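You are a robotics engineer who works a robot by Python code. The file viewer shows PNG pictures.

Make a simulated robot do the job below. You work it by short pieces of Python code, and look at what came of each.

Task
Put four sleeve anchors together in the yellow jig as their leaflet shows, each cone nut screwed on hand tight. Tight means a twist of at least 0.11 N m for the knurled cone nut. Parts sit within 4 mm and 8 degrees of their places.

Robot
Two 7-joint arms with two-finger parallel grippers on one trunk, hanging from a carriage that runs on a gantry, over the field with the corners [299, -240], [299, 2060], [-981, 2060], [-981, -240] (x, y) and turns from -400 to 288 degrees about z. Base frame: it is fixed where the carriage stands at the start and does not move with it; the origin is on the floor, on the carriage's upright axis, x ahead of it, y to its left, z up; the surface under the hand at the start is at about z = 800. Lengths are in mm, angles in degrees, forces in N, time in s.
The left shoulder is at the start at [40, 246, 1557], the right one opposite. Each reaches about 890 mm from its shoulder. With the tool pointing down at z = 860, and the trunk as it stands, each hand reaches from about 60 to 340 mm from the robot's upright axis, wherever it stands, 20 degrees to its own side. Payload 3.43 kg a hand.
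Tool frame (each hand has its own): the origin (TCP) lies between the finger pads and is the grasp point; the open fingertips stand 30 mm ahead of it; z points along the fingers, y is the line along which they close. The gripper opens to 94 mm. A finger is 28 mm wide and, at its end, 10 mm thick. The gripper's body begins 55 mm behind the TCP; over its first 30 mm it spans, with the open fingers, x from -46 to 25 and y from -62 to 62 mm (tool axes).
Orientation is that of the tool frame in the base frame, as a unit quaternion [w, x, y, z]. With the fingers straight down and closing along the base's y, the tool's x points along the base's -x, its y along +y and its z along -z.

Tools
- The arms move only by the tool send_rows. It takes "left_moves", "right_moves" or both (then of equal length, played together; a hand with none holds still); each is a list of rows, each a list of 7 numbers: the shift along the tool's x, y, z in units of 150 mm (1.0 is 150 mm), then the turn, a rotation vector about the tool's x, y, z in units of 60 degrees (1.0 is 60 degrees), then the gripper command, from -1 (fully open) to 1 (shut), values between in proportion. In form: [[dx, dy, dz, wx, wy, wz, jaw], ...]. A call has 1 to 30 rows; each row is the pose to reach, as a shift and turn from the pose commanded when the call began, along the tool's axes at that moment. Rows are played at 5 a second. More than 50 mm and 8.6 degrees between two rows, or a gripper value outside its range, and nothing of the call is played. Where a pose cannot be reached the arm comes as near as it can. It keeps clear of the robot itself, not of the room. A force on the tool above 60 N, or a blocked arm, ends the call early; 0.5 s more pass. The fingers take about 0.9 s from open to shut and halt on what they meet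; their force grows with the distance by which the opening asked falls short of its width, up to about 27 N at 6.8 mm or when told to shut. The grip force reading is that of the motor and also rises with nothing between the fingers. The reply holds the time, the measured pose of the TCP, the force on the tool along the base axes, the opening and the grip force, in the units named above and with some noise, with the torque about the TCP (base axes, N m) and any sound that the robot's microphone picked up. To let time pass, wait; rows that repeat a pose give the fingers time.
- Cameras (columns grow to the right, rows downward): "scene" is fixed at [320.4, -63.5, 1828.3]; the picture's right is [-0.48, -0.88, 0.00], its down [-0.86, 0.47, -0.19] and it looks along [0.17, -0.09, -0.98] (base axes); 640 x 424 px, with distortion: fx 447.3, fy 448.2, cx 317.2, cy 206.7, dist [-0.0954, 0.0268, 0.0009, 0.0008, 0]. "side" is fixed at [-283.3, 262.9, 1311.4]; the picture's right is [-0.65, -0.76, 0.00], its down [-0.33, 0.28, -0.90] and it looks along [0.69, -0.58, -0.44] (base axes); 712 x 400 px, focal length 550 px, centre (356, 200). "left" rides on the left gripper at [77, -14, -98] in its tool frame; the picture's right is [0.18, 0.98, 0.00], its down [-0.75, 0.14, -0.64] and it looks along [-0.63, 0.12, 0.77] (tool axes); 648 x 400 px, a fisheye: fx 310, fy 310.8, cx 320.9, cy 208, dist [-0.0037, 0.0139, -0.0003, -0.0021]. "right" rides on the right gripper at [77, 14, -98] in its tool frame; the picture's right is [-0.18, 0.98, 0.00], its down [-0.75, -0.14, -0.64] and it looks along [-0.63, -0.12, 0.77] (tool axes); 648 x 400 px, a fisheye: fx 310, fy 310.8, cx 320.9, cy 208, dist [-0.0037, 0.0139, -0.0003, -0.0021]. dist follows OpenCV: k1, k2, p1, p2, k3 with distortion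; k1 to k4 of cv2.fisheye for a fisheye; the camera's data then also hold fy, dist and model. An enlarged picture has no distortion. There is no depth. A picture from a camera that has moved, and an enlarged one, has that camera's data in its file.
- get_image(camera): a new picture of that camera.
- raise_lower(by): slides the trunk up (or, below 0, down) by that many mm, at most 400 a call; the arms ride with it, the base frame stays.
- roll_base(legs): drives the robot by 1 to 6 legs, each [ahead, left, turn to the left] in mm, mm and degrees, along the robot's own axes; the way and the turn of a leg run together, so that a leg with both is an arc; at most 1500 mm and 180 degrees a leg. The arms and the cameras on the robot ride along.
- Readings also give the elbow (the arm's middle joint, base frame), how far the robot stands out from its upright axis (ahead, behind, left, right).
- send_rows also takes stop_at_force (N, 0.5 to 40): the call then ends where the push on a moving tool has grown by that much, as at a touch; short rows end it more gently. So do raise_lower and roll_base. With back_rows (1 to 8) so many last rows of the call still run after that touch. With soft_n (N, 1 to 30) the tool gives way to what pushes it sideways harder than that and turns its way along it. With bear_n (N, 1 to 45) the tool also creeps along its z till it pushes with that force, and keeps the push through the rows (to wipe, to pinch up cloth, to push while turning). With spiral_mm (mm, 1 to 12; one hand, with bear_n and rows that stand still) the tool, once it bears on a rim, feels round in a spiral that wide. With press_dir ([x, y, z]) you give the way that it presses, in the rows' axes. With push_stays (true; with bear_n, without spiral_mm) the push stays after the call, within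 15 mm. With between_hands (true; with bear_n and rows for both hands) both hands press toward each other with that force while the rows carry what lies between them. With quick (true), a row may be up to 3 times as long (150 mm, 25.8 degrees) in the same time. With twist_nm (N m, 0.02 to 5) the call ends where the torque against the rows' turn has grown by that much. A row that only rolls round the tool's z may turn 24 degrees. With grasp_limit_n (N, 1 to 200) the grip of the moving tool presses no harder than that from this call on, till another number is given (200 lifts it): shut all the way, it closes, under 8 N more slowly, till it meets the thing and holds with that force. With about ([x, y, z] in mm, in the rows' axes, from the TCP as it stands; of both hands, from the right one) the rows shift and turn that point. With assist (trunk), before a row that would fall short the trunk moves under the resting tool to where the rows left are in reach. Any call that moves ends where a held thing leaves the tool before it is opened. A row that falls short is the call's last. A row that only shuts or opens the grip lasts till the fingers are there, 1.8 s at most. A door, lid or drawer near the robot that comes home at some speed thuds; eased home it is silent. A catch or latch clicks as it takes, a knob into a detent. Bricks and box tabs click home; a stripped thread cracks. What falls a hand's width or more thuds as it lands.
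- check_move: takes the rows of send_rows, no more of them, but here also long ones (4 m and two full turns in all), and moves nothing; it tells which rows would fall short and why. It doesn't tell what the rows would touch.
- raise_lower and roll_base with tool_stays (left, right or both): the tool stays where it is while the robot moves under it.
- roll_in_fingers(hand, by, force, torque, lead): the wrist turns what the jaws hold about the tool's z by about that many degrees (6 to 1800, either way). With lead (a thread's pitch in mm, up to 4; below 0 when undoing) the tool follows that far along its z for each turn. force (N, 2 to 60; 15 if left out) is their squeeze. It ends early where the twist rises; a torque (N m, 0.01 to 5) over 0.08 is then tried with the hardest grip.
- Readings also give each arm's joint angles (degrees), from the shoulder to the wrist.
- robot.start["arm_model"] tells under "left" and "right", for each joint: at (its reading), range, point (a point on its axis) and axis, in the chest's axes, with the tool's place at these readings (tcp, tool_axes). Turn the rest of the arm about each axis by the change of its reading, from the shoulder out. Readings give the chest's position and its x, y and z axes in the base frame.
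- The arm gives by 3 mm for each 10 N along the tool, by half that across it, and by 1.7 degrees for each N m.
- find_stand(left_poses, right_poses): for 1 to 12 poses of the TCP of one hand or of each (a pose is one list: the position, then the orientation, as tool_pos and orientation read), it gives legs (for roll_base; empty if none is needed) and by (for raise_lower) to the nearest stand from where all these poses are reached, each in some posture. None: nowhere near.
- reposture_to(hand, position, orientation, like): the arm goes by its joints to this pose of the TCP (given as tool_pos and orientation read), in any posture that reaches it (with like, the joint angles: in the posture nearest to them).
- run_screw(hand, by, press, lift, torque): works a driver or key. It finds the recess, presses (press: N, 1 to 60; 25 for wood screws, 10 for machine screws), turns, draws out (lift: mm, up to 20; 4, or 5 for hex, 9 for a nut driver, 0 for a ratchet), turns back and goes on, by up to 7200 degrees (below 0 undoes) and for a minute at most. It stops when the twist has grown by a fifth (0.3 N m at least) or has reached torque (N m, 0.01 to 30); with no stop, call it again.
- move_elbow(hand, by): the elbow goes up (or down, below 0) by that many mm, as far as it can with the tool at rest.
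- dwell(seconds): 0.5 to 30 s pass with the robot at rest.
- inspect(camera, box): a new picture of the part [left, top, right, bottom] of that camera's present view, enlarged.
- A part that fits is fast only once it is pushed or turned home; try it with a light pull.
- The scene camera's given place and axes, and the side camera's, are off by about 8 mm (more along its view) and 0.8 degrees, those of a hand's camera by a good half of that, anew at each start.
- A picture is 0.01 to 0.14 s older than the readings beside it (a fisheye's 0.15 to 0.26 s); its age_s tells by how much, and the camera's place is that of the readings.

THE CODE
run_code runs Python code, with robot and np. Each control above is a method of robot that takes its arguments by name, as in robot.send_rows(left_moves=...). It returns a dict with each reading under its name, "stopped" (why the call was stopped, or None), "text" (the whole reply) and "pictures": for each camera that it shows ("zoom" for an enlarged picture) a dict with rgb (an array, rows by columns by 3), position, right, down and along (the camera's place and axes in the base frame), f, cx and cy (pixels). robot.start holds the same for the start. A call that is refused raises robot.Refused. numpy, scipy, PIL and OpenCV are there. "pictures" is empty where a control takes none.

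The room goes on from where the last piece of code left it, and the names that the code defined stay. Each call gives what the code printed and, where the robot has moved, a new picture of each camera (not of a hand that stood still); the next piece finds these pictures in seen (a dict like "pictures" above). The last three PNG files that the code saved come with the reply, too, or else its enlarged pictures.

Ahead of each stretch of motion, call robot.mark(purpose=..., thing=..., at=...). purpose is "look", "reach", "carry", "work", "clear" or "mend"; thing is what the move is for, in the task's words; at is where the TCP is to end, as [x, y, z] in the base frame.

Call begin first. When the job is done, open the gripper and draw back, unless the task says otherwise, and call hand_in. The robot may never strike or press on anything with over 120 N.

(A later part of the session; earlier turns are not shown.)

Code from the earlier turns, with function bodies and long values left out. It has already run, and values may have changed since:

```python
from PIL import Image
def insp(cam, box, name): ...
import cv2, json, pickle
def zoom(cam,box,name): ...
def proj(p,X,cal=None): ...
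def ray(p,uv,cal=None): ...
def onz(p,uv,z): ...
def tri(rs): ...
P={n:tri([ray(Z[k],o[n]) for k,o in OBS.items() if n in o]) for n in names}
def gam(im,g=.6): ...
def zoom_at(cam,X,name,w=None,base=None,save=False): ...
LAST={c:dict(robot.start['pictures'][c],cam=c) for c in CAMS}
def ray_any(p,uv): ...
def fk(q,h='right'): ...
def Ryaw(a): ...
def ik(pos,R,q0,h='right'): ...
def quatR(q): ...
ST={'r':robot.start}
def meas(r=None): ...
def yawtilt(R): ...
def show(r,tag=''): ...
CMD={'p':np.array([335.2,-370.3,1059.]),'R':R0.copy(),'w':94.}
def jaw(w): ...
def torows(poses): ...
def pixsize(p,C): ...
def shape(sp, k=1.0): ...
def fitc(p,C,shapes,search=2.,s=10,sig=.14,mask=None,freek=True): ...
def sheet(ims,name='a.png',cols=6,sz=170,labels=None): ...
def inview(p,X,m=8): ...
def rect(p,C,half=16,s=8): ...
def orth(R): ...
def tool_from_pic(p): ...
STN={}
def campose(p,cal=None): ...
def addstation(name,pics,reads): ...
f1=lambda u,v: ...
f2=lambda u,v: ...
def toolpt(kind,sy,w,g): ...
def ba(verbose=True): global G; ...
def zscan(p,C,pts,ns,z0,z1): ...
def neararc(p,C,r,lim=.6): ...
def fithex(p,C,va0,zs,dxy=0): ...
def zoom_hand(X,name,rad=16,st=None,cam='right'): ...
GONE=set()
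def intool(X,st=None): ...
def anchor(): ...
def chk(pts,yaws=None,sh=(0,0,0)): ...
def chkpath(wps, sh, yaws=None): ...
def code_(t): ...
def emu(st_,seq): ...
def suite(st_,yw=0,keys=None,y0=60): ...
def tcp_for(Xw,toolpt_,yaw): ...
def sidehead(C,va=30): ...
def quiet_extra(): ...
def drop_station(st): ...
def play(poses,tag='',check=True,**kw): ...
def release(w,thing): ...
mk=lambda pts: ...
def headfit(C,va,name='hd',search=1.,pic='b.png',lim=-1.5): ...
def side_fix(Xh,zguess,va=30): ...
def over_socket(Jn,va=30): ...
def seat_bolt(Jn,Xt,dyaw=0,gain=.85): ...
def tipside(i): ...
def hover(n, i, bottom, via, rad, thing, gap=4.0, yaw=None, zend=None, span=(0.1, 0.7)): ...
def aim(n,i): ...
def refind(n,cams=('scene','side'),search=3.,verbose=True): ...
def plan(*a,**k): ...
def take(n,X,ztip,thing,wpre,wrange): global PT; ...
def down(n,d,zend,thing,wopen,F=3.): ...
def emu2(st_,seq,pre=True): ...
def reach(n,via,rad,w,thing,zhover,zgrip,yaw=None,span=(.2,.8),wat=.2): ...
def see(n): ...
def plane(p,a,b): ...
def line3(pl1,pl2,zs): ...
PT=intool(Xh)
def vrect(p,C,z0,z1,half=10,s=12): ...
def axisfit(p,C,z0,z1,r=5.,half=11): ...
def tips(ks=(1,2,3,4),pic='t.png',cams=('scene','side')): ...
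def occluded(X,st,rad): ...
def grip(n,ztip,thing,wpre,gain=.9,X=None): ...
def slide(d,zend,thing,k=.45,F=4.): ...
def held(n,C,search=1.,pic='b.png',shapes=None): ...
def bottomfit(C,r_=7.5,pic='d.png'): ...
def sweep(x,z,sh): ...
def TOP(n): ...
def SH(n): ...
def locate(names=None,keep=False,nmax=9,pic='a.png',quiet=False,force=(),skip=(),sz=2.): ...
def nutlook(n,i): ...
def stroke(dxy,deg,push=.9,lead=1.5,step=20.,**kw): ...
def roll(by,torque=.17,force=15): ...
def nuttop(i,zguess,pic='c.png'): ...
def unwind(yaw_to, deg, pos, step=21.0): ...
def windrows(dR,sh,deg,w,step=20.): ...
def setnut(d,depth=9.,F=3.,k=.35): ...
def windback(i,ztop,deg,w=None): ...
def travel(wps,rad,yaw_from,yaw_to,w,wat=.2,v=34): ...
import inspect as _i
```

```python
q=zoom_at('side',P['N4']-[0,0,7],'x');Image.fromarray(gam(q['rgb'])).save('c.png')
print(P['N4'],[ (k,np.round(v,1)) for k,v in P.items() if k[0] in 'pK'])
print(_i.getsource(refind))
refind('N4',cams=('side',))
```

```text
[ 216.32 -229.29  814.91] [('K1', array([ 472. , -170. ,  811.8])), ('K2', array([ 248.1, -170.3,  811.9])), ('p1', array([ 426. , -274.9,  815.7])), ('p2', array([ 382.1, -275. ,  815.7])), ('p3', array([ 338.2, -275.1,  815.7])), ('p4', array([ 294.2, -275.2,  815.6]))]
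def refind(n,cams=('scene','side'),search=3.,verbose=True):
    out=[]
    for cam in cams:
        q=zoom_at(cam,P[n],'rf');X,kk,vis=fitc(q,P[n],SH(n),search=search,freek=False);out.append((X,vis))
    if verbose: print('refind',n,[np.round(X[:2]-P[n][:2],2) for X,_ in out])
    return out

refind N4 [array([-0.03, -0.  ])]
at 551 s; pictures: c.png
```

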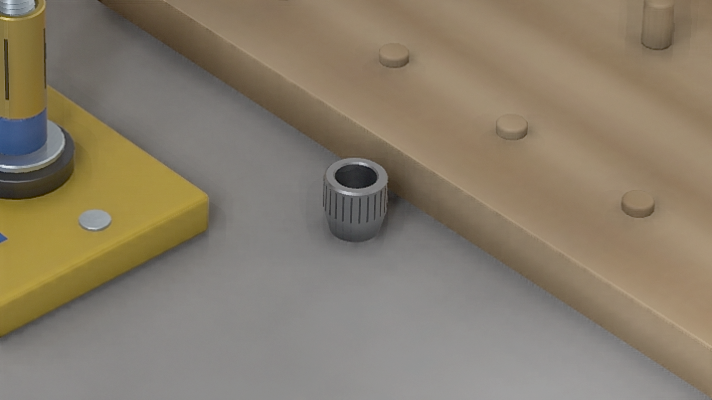

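```python
p,R=STN[ST['st']];yw=yawtilt(R)[0];B=P['N4']
robot.mark(purpose='reach',thing='cone nut',at=[B[0],B[1],836])
r=travel([[p[0],p[1],928],[B[0],B[1],905],[B[0],B[1],850]],[14,32],yw,90.,28.5)
X,kk=see('N4')
```

```text
rows 21 max roll/row 8.130568217318721
 t 555.6 pos [ 216.1 -230.8  850.4] yaw,tx,ty [90.    0.08  0.08] F [0.0, 0.6, -0.2] T [-0.02, 0.0, 0.01] open 28.0 0.0 stop None
["right joints allow a turn about the tool's z of: [240.0, -180.0]"] [-10.6, 4.9, 25.8, 91.5, -56.9, -79.2, -58.3] [-96.2, -146.2, 1115.0]
R85 true [ 216.98 -229.71  850.05] +- [0.29 0.16 0.31] [90.02  0.09  0.03] true-cmd [ 0.67 -0.42  0.05] | resid p4 0.13 p3 0.15 p2 0.09 p1 0.33 K1 0.15
N4 seen [ 216.39 -229.22  814.91] k 0.981 vs map [0.07 0.07] in tool [-0.43  0.58 35.14]
at 556 s; pictures: scene, right, side, a.png, b.png
```

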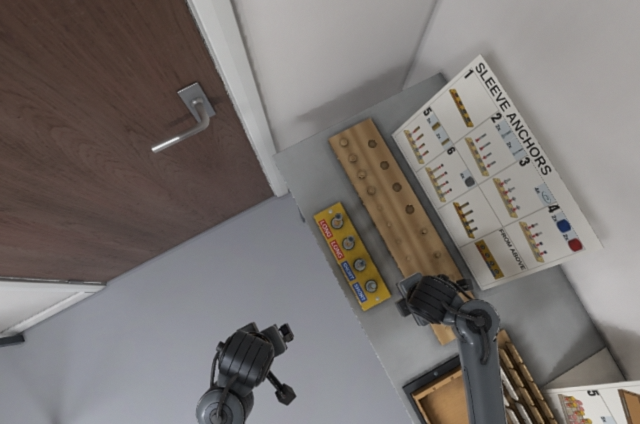

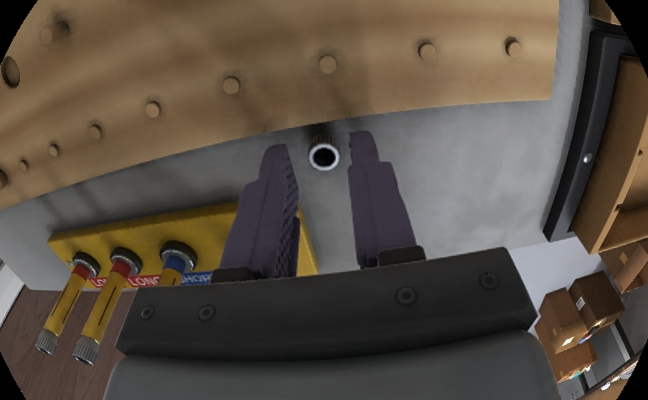

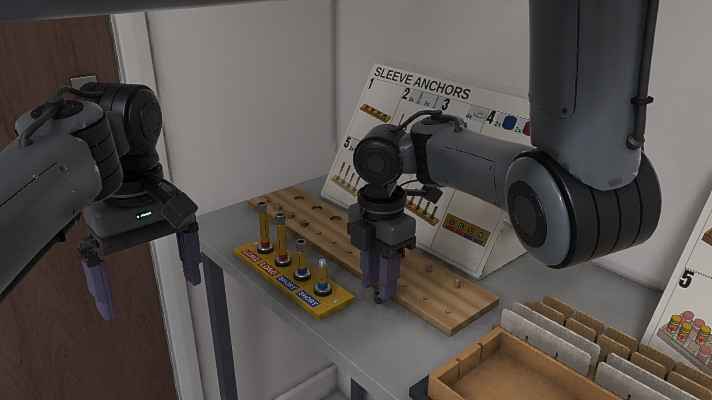

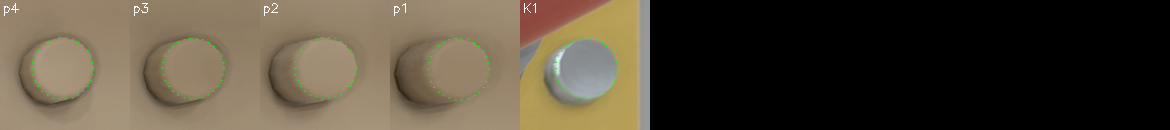

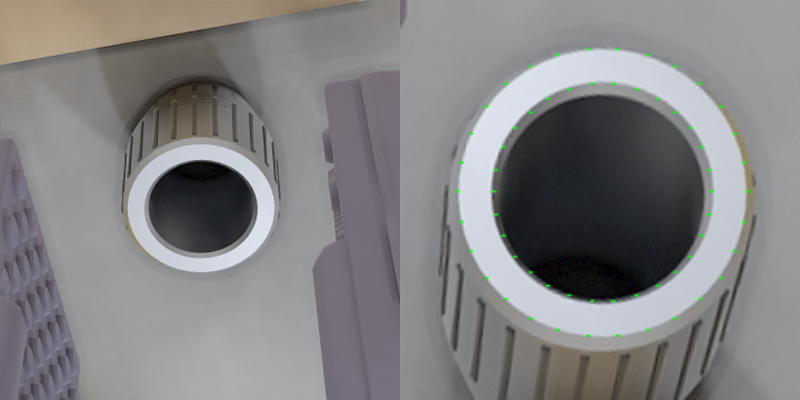

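```python
g=LAST['right'];im=g['rgb'].astype(float);ys=[]
for u in (290,305,335,350,380):
    col=(im[90:140,u,0]-im[90:140,u,2]);gr=np.diff(col);v=90+np.argmin(gr)+.5
    ys.append(onz(g,(u,v),813.7))
print(np.round(ys,1))
assert max(a[1] for a in ys)<X[1]-14-2.5
p_,R_=STN[ST['st']]; X=X-R_@np.array([-.1,-.25,0])
p0=take('N4',X,805.9,'cone nut',21,(13.5,16.5))
print(p0,PT)
```

```text
[[ 229.3 -247.2  813.7]
 [ 222.3 -246.9  813.7]
 [ 208.2 -247.2  813.7]
 [ 201.4 -246.9  813.7]
 [ 188.  -246.3  813.7]]
 t 557.4 pos [ 214.3 -229.4  835.4] yaw,tx,ty [90.    0.08  0.24] F [0.4, -0.1, -0.7] T [-0.01, 0.01, 0.01] open 14.8 27.2 stop None
   !! ['stops so far: 1']
R86 true [ 215.21 -229.69  835.28] +- [0.27 0.16 0.27] [90.    0.1   0.13] true-cmd [-0.34 -0.74 -0.57] | resid p4 0.11 p3 0.05 p2 0.19 K1 0.06
held [ 215.47 -229.16  814.91] 0.9870910443894267 [-0.49 -0.31 20.37]
[ 215.21 -229.69  835.28] [-0.49 -0.31 20.37]
at 557 s; pictures: scene, right, side, b0.png
```

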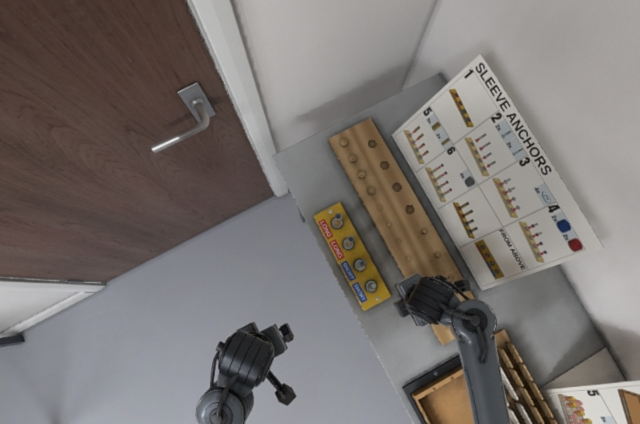

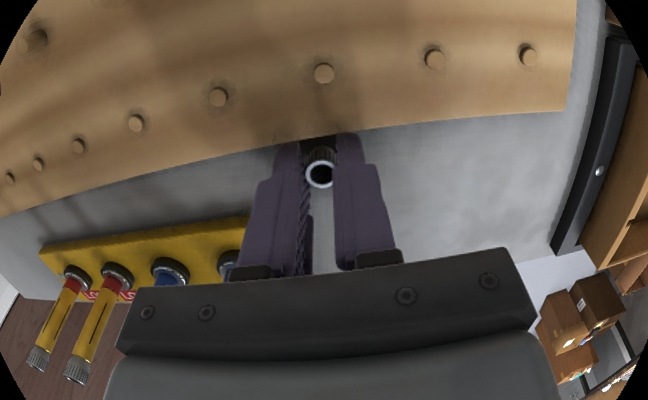

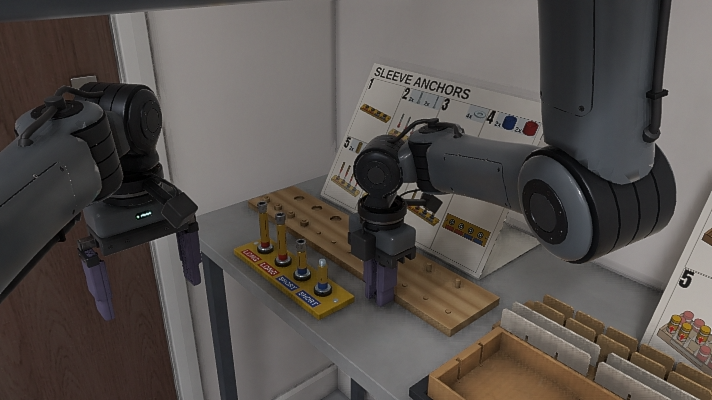

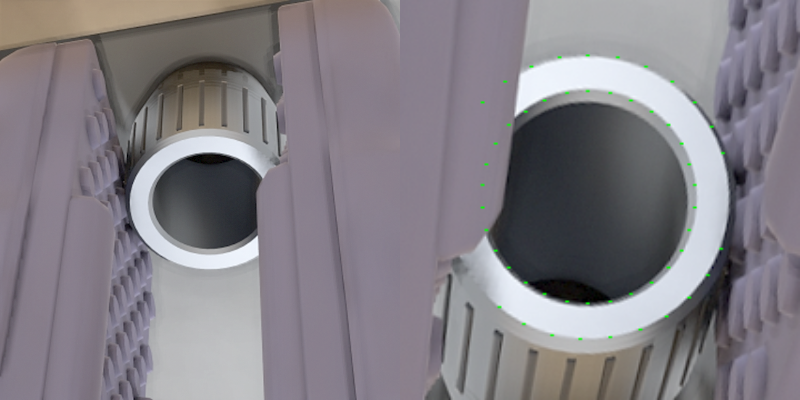

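```python
d=hover('N4',4,PT[2]+15,[[p0[0],p0[1],902],[None,None,921]],[32,9],'cone nut',zend=902,yaw=60,gap=3.5,span=(.25,.75));print(d)
```

```text
t 560.7 pos [ 277.2 -169.6  907.6] yaw,tx,ty [60.26 -0.2  -0.12] F [0.1, -0.3, -0.7] T [0.01, -0.01, -0.01] open 14.8 27.1 stop None
   !! ['stops so far: 1']
R87 true [ 278.43 -170.09  907.49] +- [0.17 0.14 0.22] [60.32 -0.19 -0.12] true-cmd [-0.03  0.5   0.46] | resid K2 0.04 p4 0.13 p3 0.08 p2 0.01 p1 0.10 K1 0.07
held top [ 278.95 -169.76  887.12] k 0.987 in tool [-0.59 -0.22 20.37] was [-0.49 -0.31 20.37] to tip [  0.02  -0.56 -18.96]
[  0.02  -0.56 -18.96]
at 561 s; pictures: scene, right, side, a.png, b.png, c.png
```

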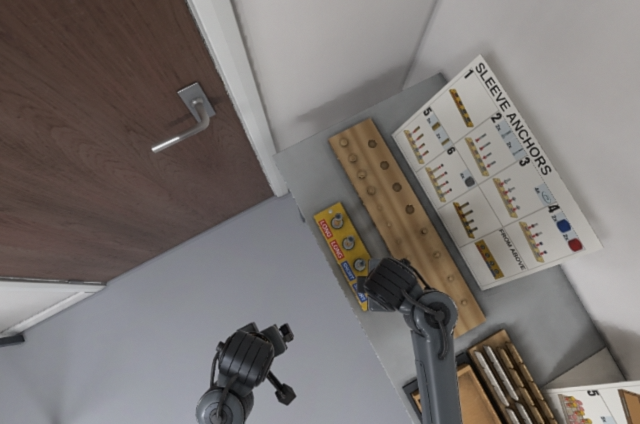

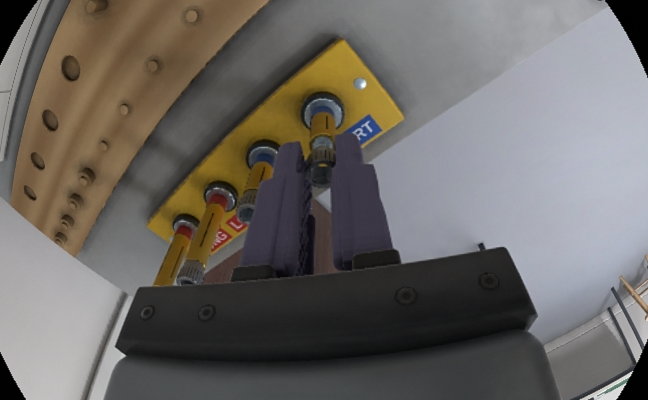

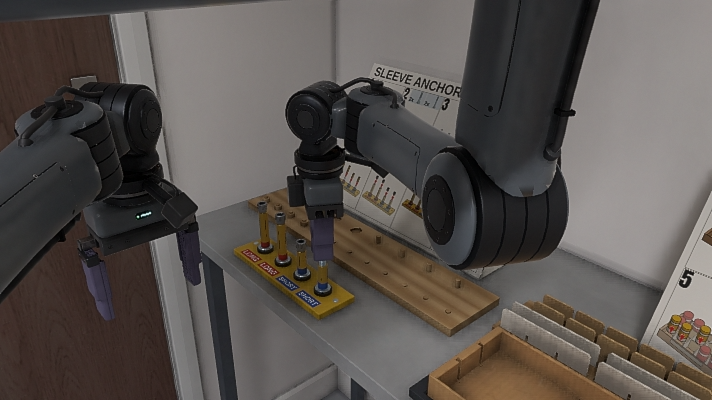

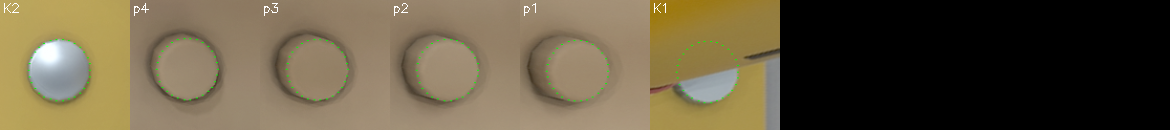

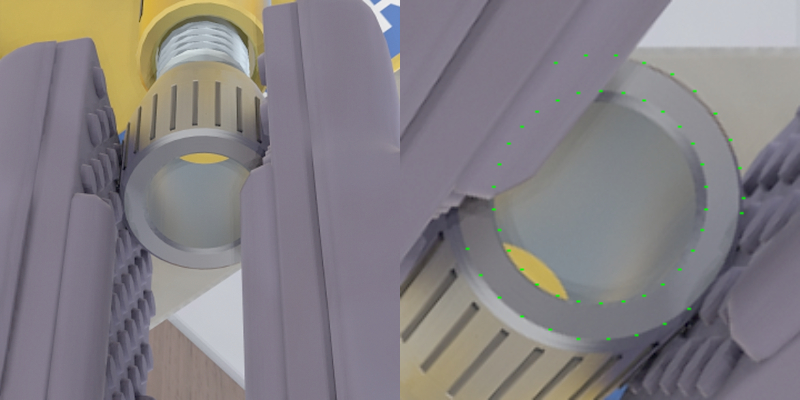

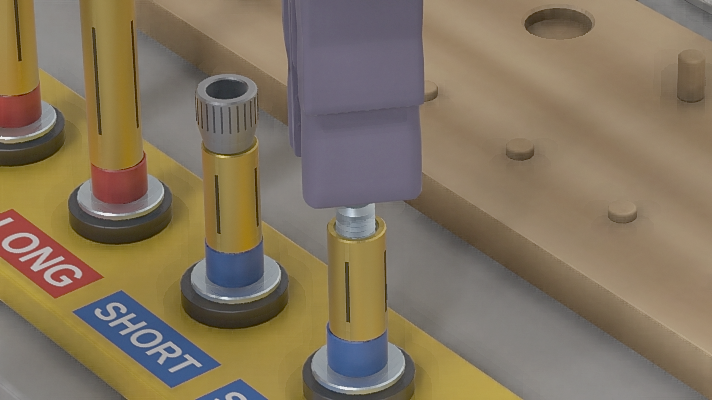

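```python
r=setnut(d,8.5); X=nutlook('N4',4)
```

```text
t 562.6 pos [ 277.9 -169.9  902.1] yaw,tx,ty [60.26 -0.2  -0.12] F [0.2, 0.3, 0.3] T [-0.03, 0.01, 0.02] open 14.8 27.2 stop stopped in row 7 (right hand): the force on the tool changed by as much as was asked; the commanded pose now lies on the row's line, as far along as the tool got
   !! ['stops so far: 1', "stopped in row 7 (right hand): the force on the tool changed by as much as was asked; the commanded pose now lies on the row's line, as far along as the tool got"]
R88 true [ 278.8  -170.06  902.35] +- [0.16 0.13 0.21] [60.34 -0.17 -0.09] true-cmd [ 0.9  -0.16  0.25] | resid K2 0.04 p4 0.14 p3 0.09 p2 0.02 p1 0.09 K1 0.08
nut top [ 279.3  -169.71  881.98] k 0.986 in tool [-0.59 -0.21 20.37] bottom below tip 1.18 off axis [0.33 0.61]
at 563 s; pictures: scene, right, side, b.png, c.png
```

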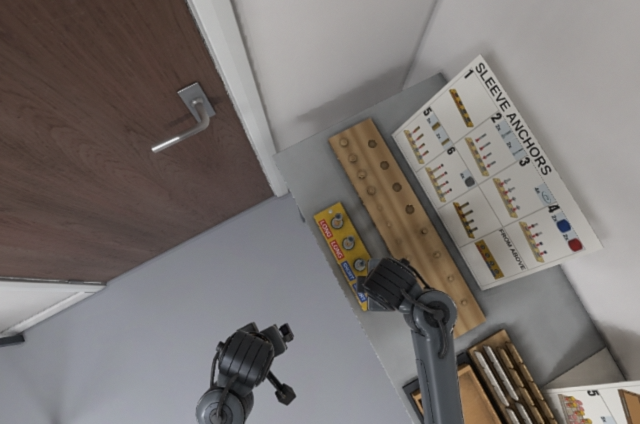

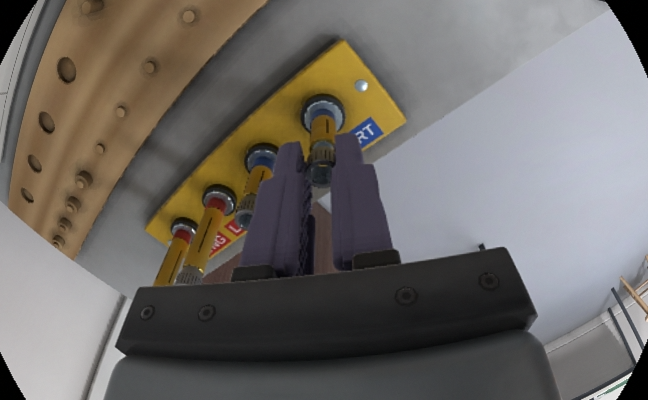

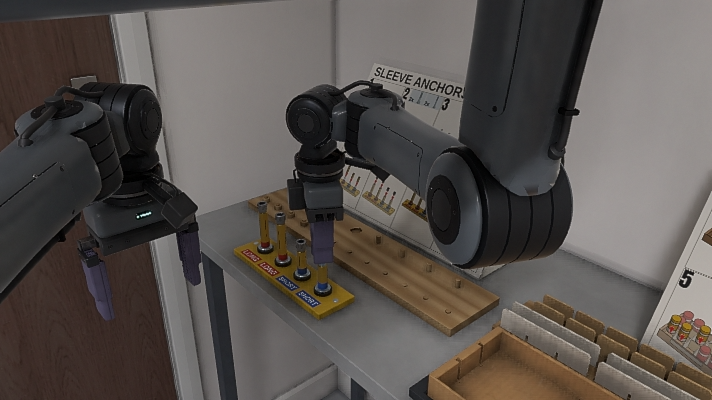

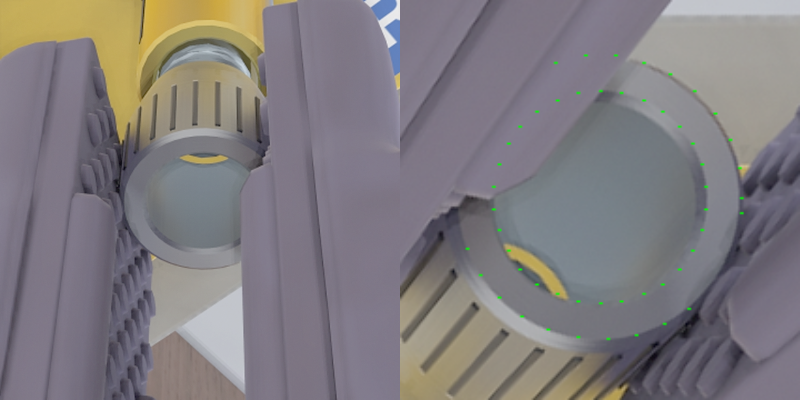

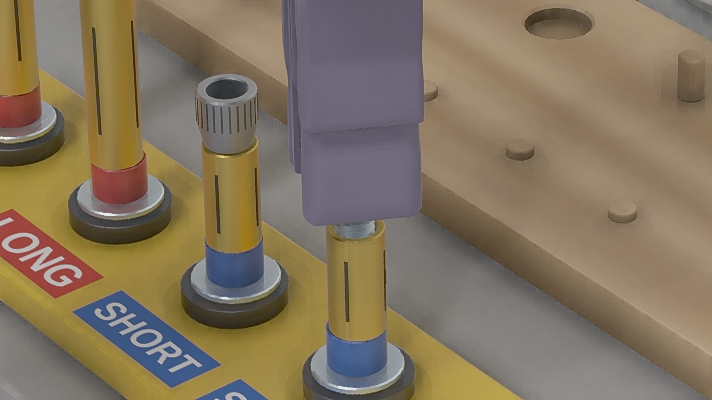

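```python
robot.mark(purpose='work',thing='cone nut',at=[P['T4'][0],P['T4'][1],897.]); GONE.add('T4')
r=roll(1800); Xa=nuttop(4,876.5)
```

```text
t 630.0 pos [ 277.8 -171.   899.2] yaw,tx,ty [129.18   0.42  -0.45] F [0.3, -0.4, 0.8] T [-0.03, 0.03, 0.0] open 24.4 0.1 stop None
['stops so far: 1', 'fingers rolled: 1370.0', 'strokes: 8'] [2.4, 1.7, -3.4, 88.4, 84.8, -92.3, 149.4]
R89 true [ 277.87 -171.52  898.32] +- [0.31 0.24 0.4 ] [129.19   0.42  -0.48] true-cmd [ 0.07 -0.52 -0.88] | resid J1 0.02
nut top (hand cam, on axis) [ 278.78 -170.41  876.97] k 0.99 in tool [-0.27 -1.17 21.37]
at 630 s; pictures: scene, right, side, a.png, c.png, b.png
```

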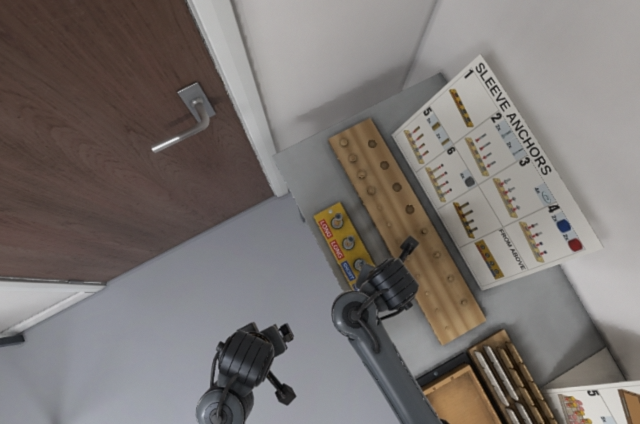

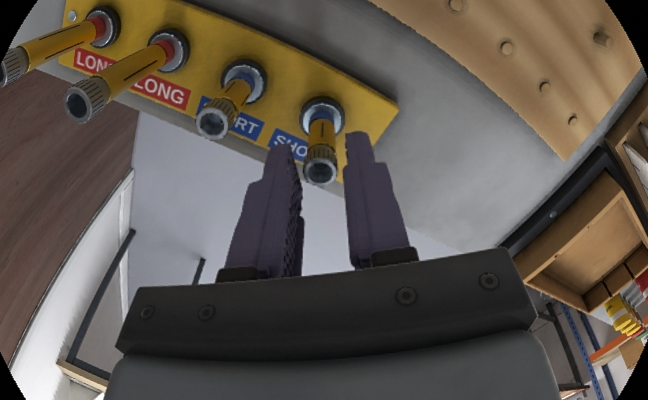

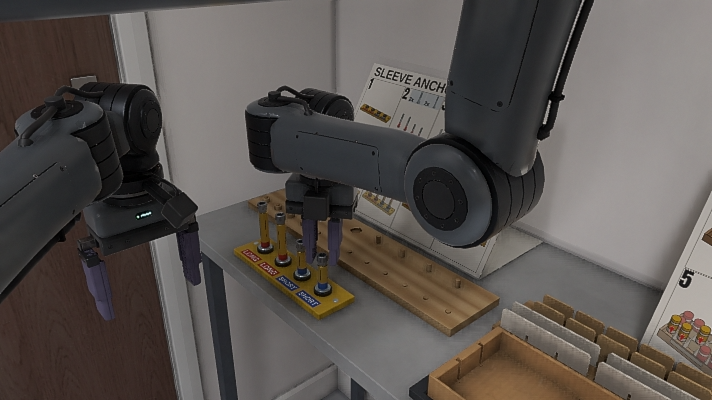

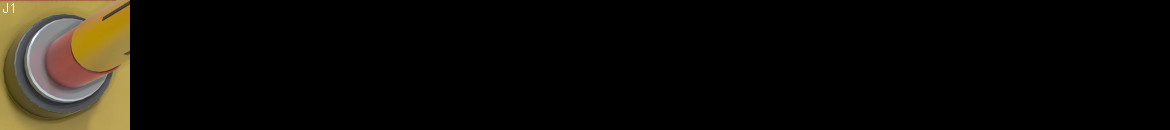

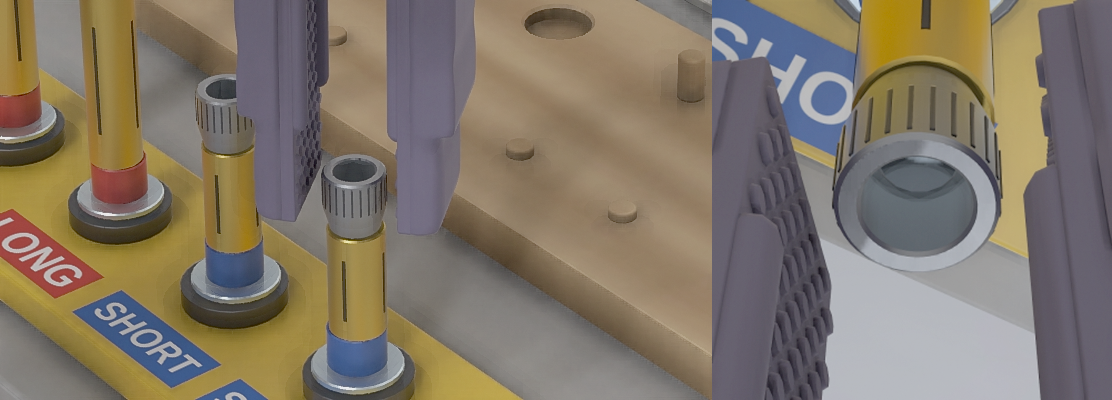

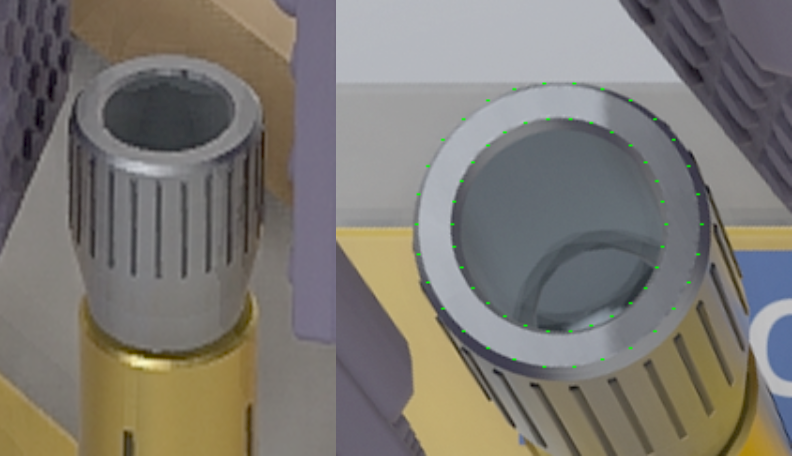

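```python
robot.mark(purpose='work',thing='cone nut',at=[P['T4'][0],P['T4'][1],897.])
r=windback(4,877.0,240,w=27)
pm=meas(r)[0];assert np.linalg.norm((pm-P['T4'])[:2])<2.5 and not r['stopped']
r=roll(480); Xa=nuttop(4,876.3)
```

```text
t 633.3 pos [ 280.  -169.   897.6] yaw,tx,ty [9.18 0.23 0.02] F [0.6, 0.4, 0.6] T [0.02, 0.01, 0.0] open 27.1 0.0 stop None
["right joints allow a turn about the tool's z of: [260.0, -220.0]"] [-5.6, -2.9, 18.3, 97.4, -30.0, -91.4, 2.3] [-68.9, -93.3, 1108.7]
 t 660.6 pos [ 278.7 -170.4  896.2] yaw,tx,ty [-111.19    0.48   -0.09] F [0.7, -1.0, -0.8] T [-0.01, 0.0, 0.02] open 24.8 0.1 stop the twist at the wrist rose to the torque asked for
['stops so far: 1', 'fingers rolled: 360.0', 'strokes: 4', 'stopped: the twist at the wrist rose to the torque asked for'] [-5.7, -0.2, 3.8, 96.9, 34.8, -91.1, 72.6]
R90 true [ 279.08 -170.05  896.88] +- [0.17 0.2  0.23] [-111.17    0.48   -0.22] true-cmd [0.38 0.35 0.68] | resid J1 0.05 p3 0.09 p2 0.07 p1 0.12
nut top (hand cam, on axis) [ 279.05 -170.37  876.91] k 0.99 in tool [-0.49  0.08 19.97]
at 661 s; pictures: scene, right, side, a.png, c.png, b.png
```

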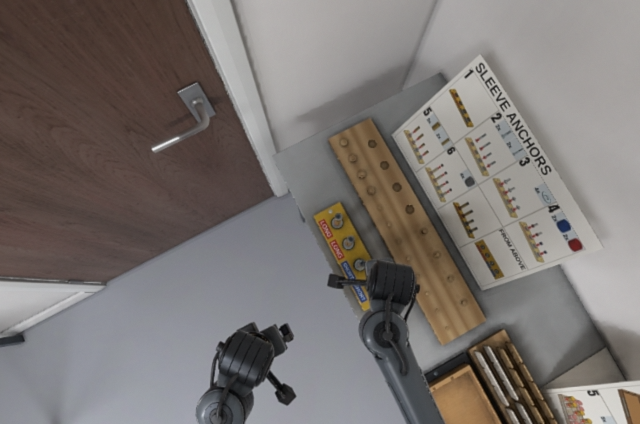

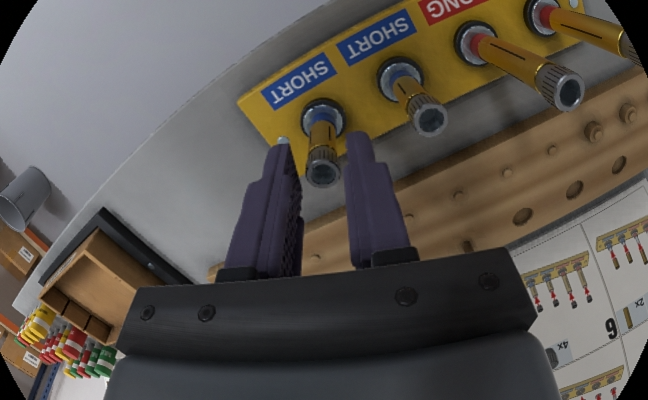

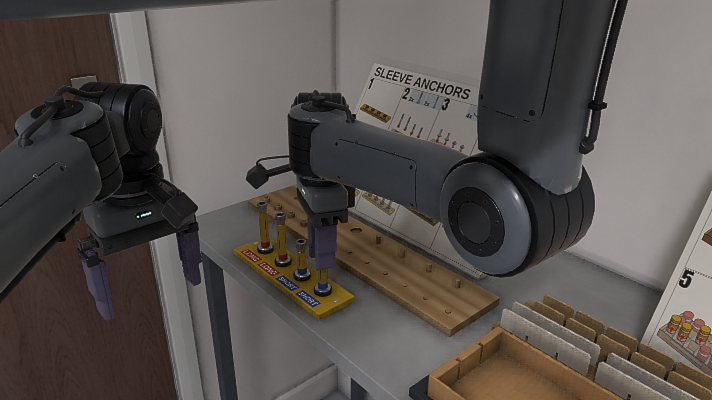

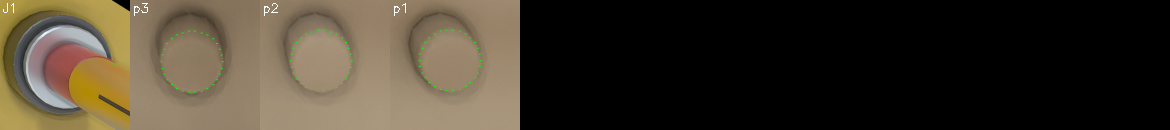

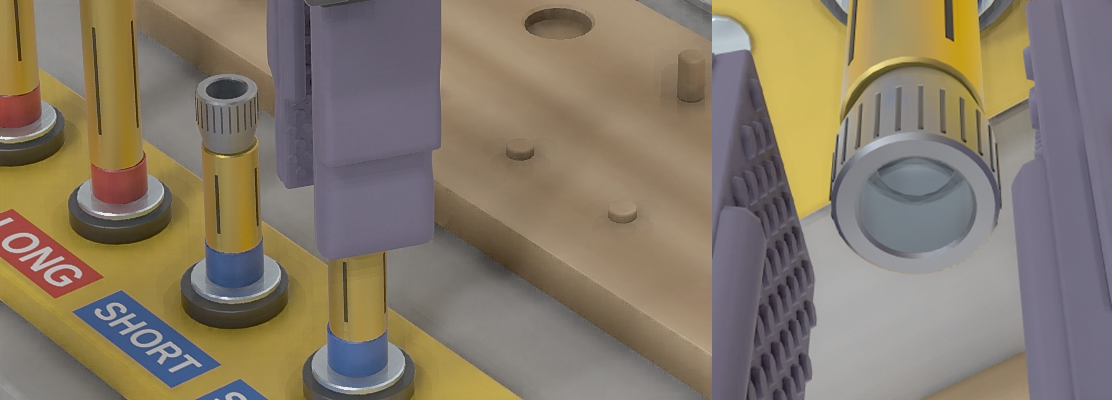

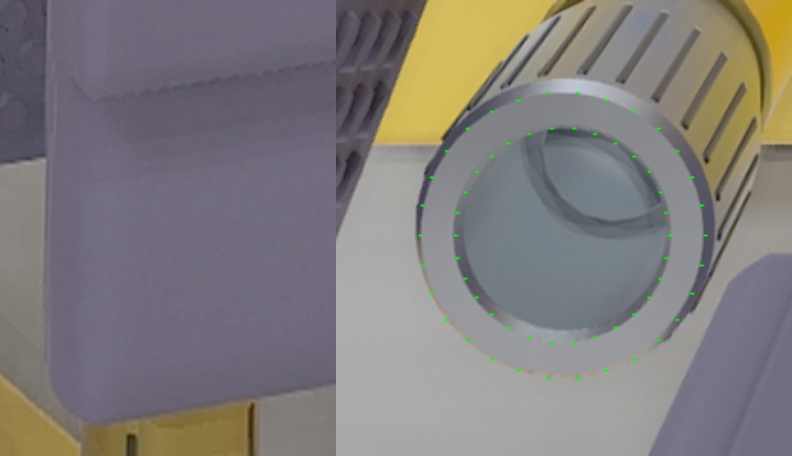

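```python
p,R=STN[ST['st']];CMD['p'],CMD['R']=p.copy(),R.copy();yw=yawtilt(R)[0]
end=[225,-225,1000]
robot.mark(purpose='clear',thing='sleeve anchors',at=end)
ps=plan([[p[0],p[1],955],end],yaw=yw,w=94,rad=[28],wspan=(.4,1.))
print([(np.round(a,0).tolist(),round(c,0)) for a,b,c in ps])
assert all(c<26 for a,b,c in ps if a[2]<930)
r=play(ps)
```

```text
[([279.0, -170.0, 903.0], np.float64(25.0)), ([279.0, -170.0, 918.0], np.float64(25.0)), ([278.0, -172.0, 942.0], np.float64(25.0)), ([266.0, -183.0, 965.0], np.float64(94.0)), ([251.0, -198.0, 978.0], np.float64(94.0)), ([240.0, -210.0, 988.0], np.float64(94.0)), ([232.0, -218.0, 994.0], np.float64(94.0)), ([228.0, -221.0, 997.0], np.float64(94.0)), ([226.0, -223.0, 999.0], np.float64(94.0)), ([226.0, -224.0, 1000.0], np.float64(94.0)), ([225.0, -225.0, 1000.0], np.float64(94.0)), ([225.0, -225.0, 1000.0], np.float64(94.0)), ([225.0, -225.0, 1000.0], np.float64(94.0))]
 t 663.3 pos [ 224.6 -223.9 1001.1] yaw,tx,ty [-111.19    0.16   -0.03] F [0.2, -0.5, -0.4] T [0.0, -0.02, -0.01] open 93.9 0.0 stop None
   !! ['stops so far: 1']
at 663 s; pictures: scene, right, side
```

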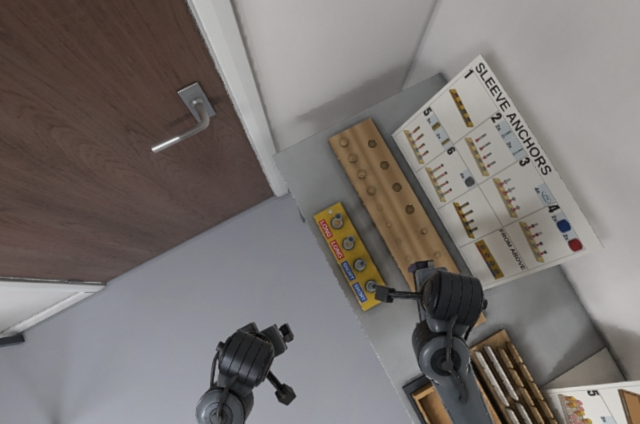

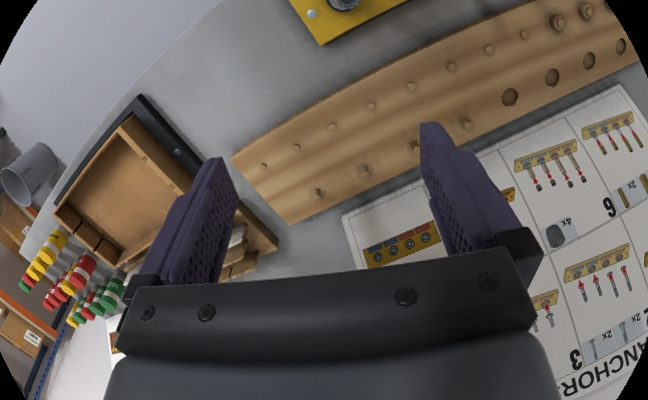

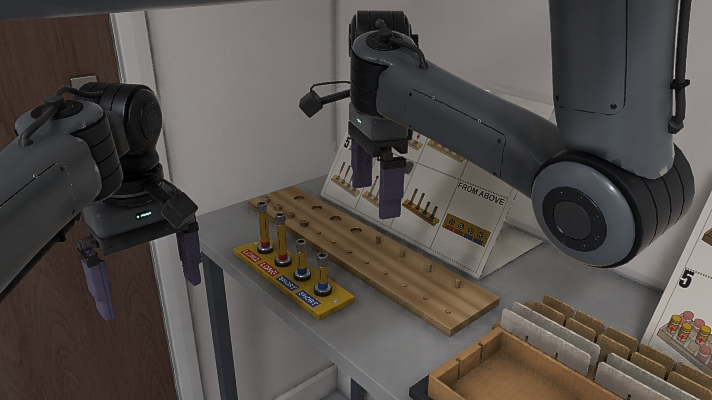

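```python
ims=[]
for i in (1,2,3,4):
    T=P['T%d'%i];qs=zoom_at('side',T,'x')
    zg=T[2]+8.2
    C=np.array([T[0],T[1],zg]);X,kk,vis=fitc(qs,C,TOP('N1'),search=2.,sig=.1)
    c,dd=ray(qs,proj(qs,X));t=((T[:2]-c[:2])@dd[:2])/(dd[:2]@dd[:2]);Xa=c+t*dd
    print(i,'nut top',np.round(Xa,2),'above tip %.2f'%(Xa[2]-T[2]))
    ims.append(gam(vrect(qs,T,T[2]-20,T[2]+18,half=14)[0]))
Image.fromarray(np.hstack(ims)).save('a.png')
q=robot.inspect(camera='side',box=[215,185,375,325])['pictures']['zoom']['rgb']
q2=robot.inspect(camera='scene',box=[385,50,605,295])['pictures']['zoom']['rgb']
h=max(q.shape[0],q2.shape[0]);f=lambda a:cv2.resize(a,(int(a.shape[1]*640/a.shape[0]),640),interpolation=cv2.INTER_CUBIC)
Image.fromarray(np.hstack([gam(f(q)),f(q2)])).save('b.png')
s0=robot.start['pictures']['scene']['rgb'];s1=robot.get_image(camera='scene')['pictures']['scene']['rgb']
d0=robot.start['pictures']['side']['rgb'];d1=robot.get_image(camera='side')['pictures']['side']['rgb']
Image.fromarray(np.vstack([np.hstack([cv2.resize(s0,(712,472)),cv2.resize(s1,(712,472))]),np.hstack([d0,d1])])).save('c.png')
```

```text
1 nut top [ 440.96 -170.23  902.44] above tip 8.31
2 nut top [ 387.03 -170.28  902.41] above tip 8.28
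3 nut top [ 333.01 -170.3   876.55] above tip 8.41
4 nut top [ 278.9  -170.41  876.62] above tip 8.46
at 663 s; pictures: a.png, c.png
```

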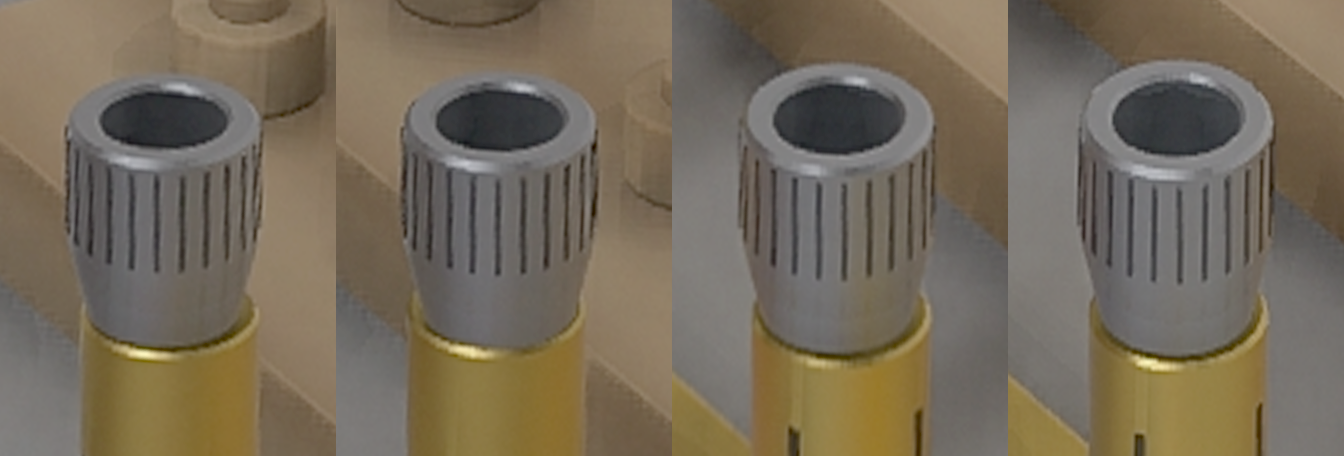

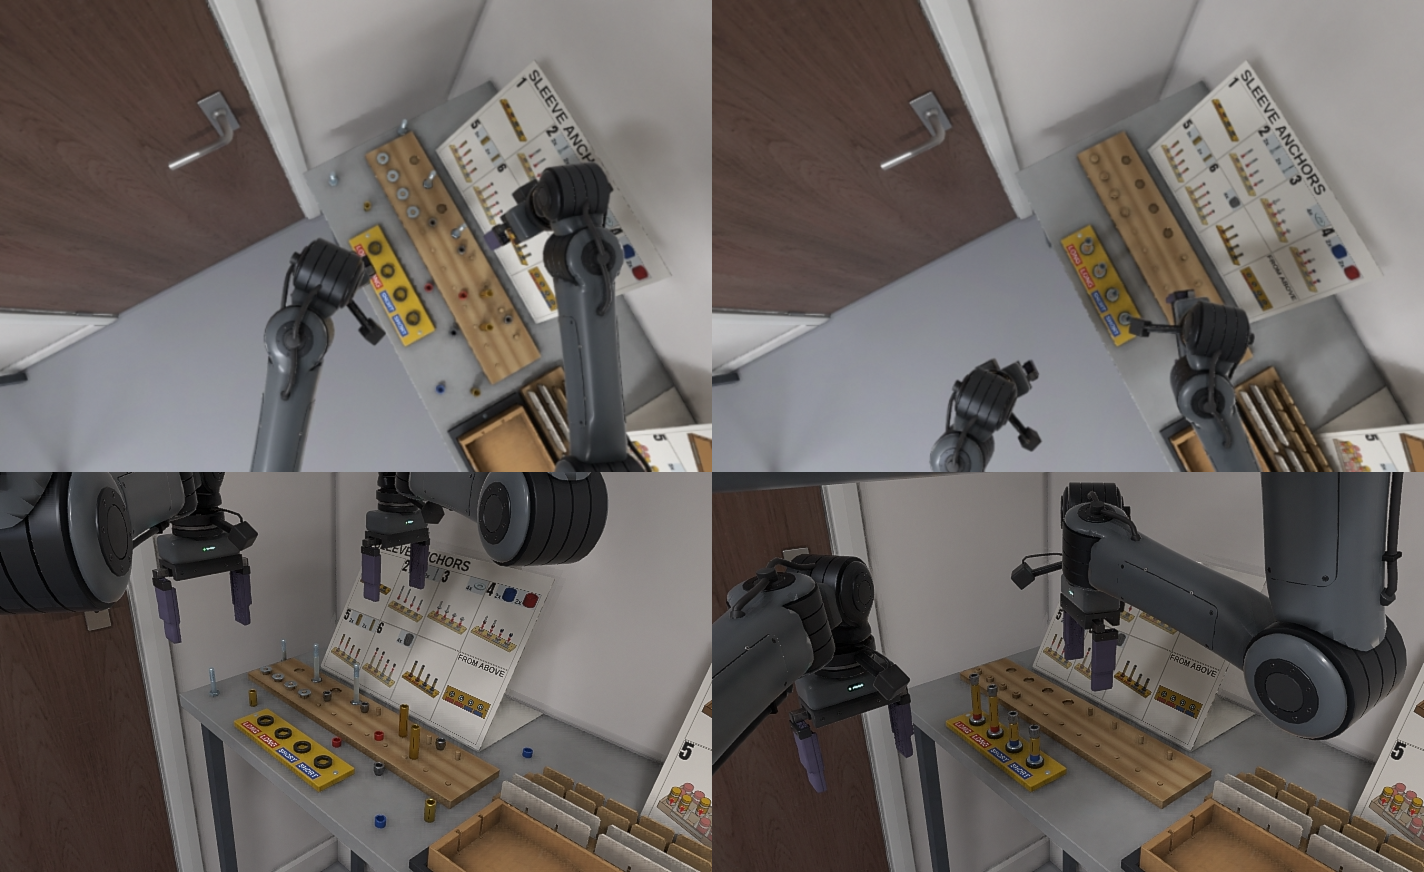

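View /workdir/runs/start0/b.png

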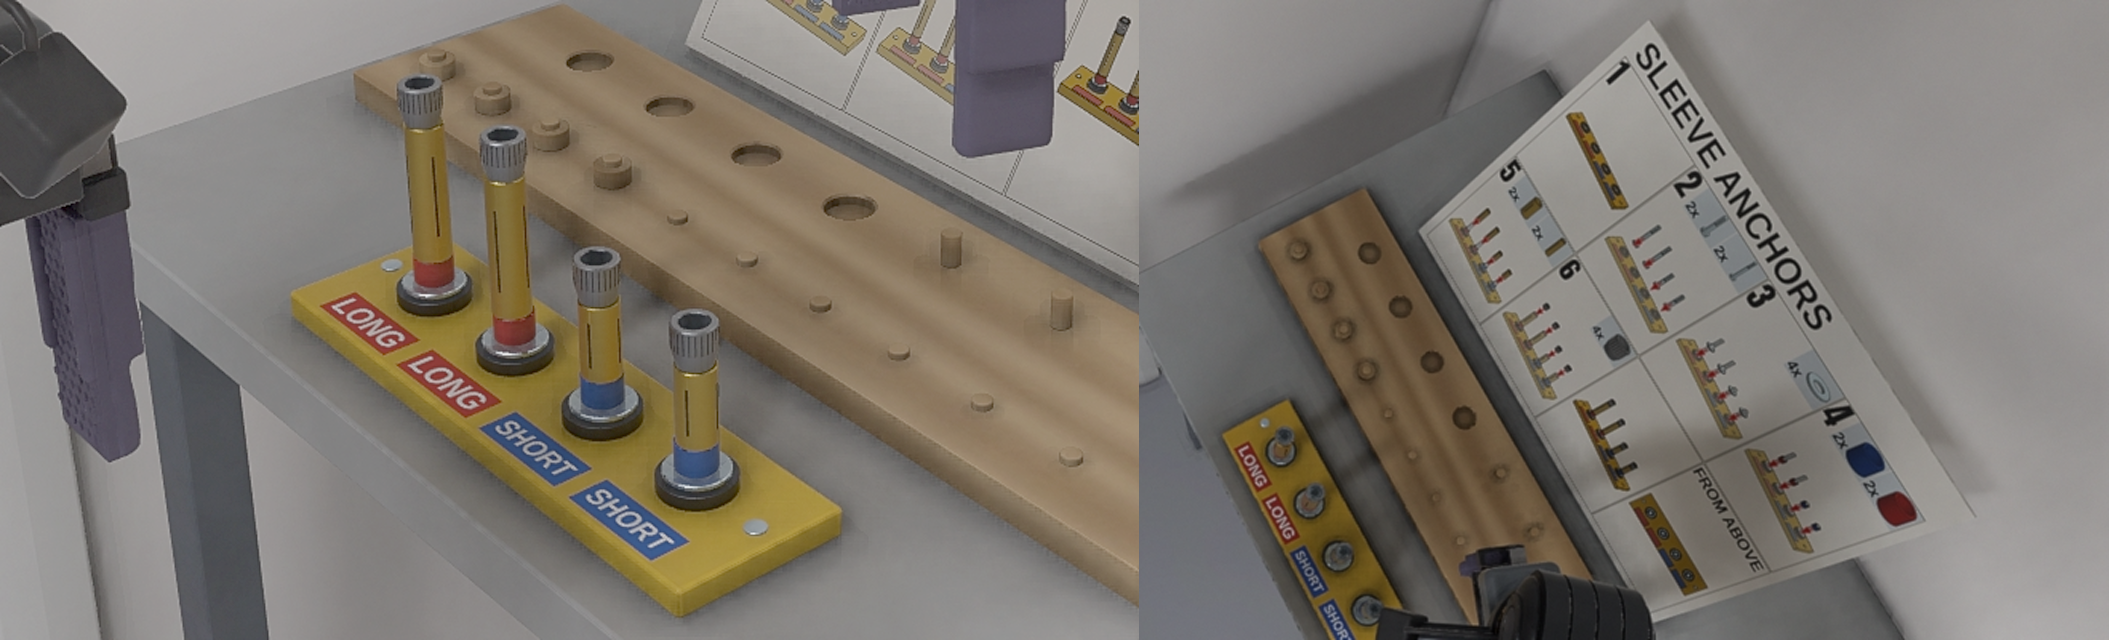

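Request:
hand_in()

```text
Handed in.
```

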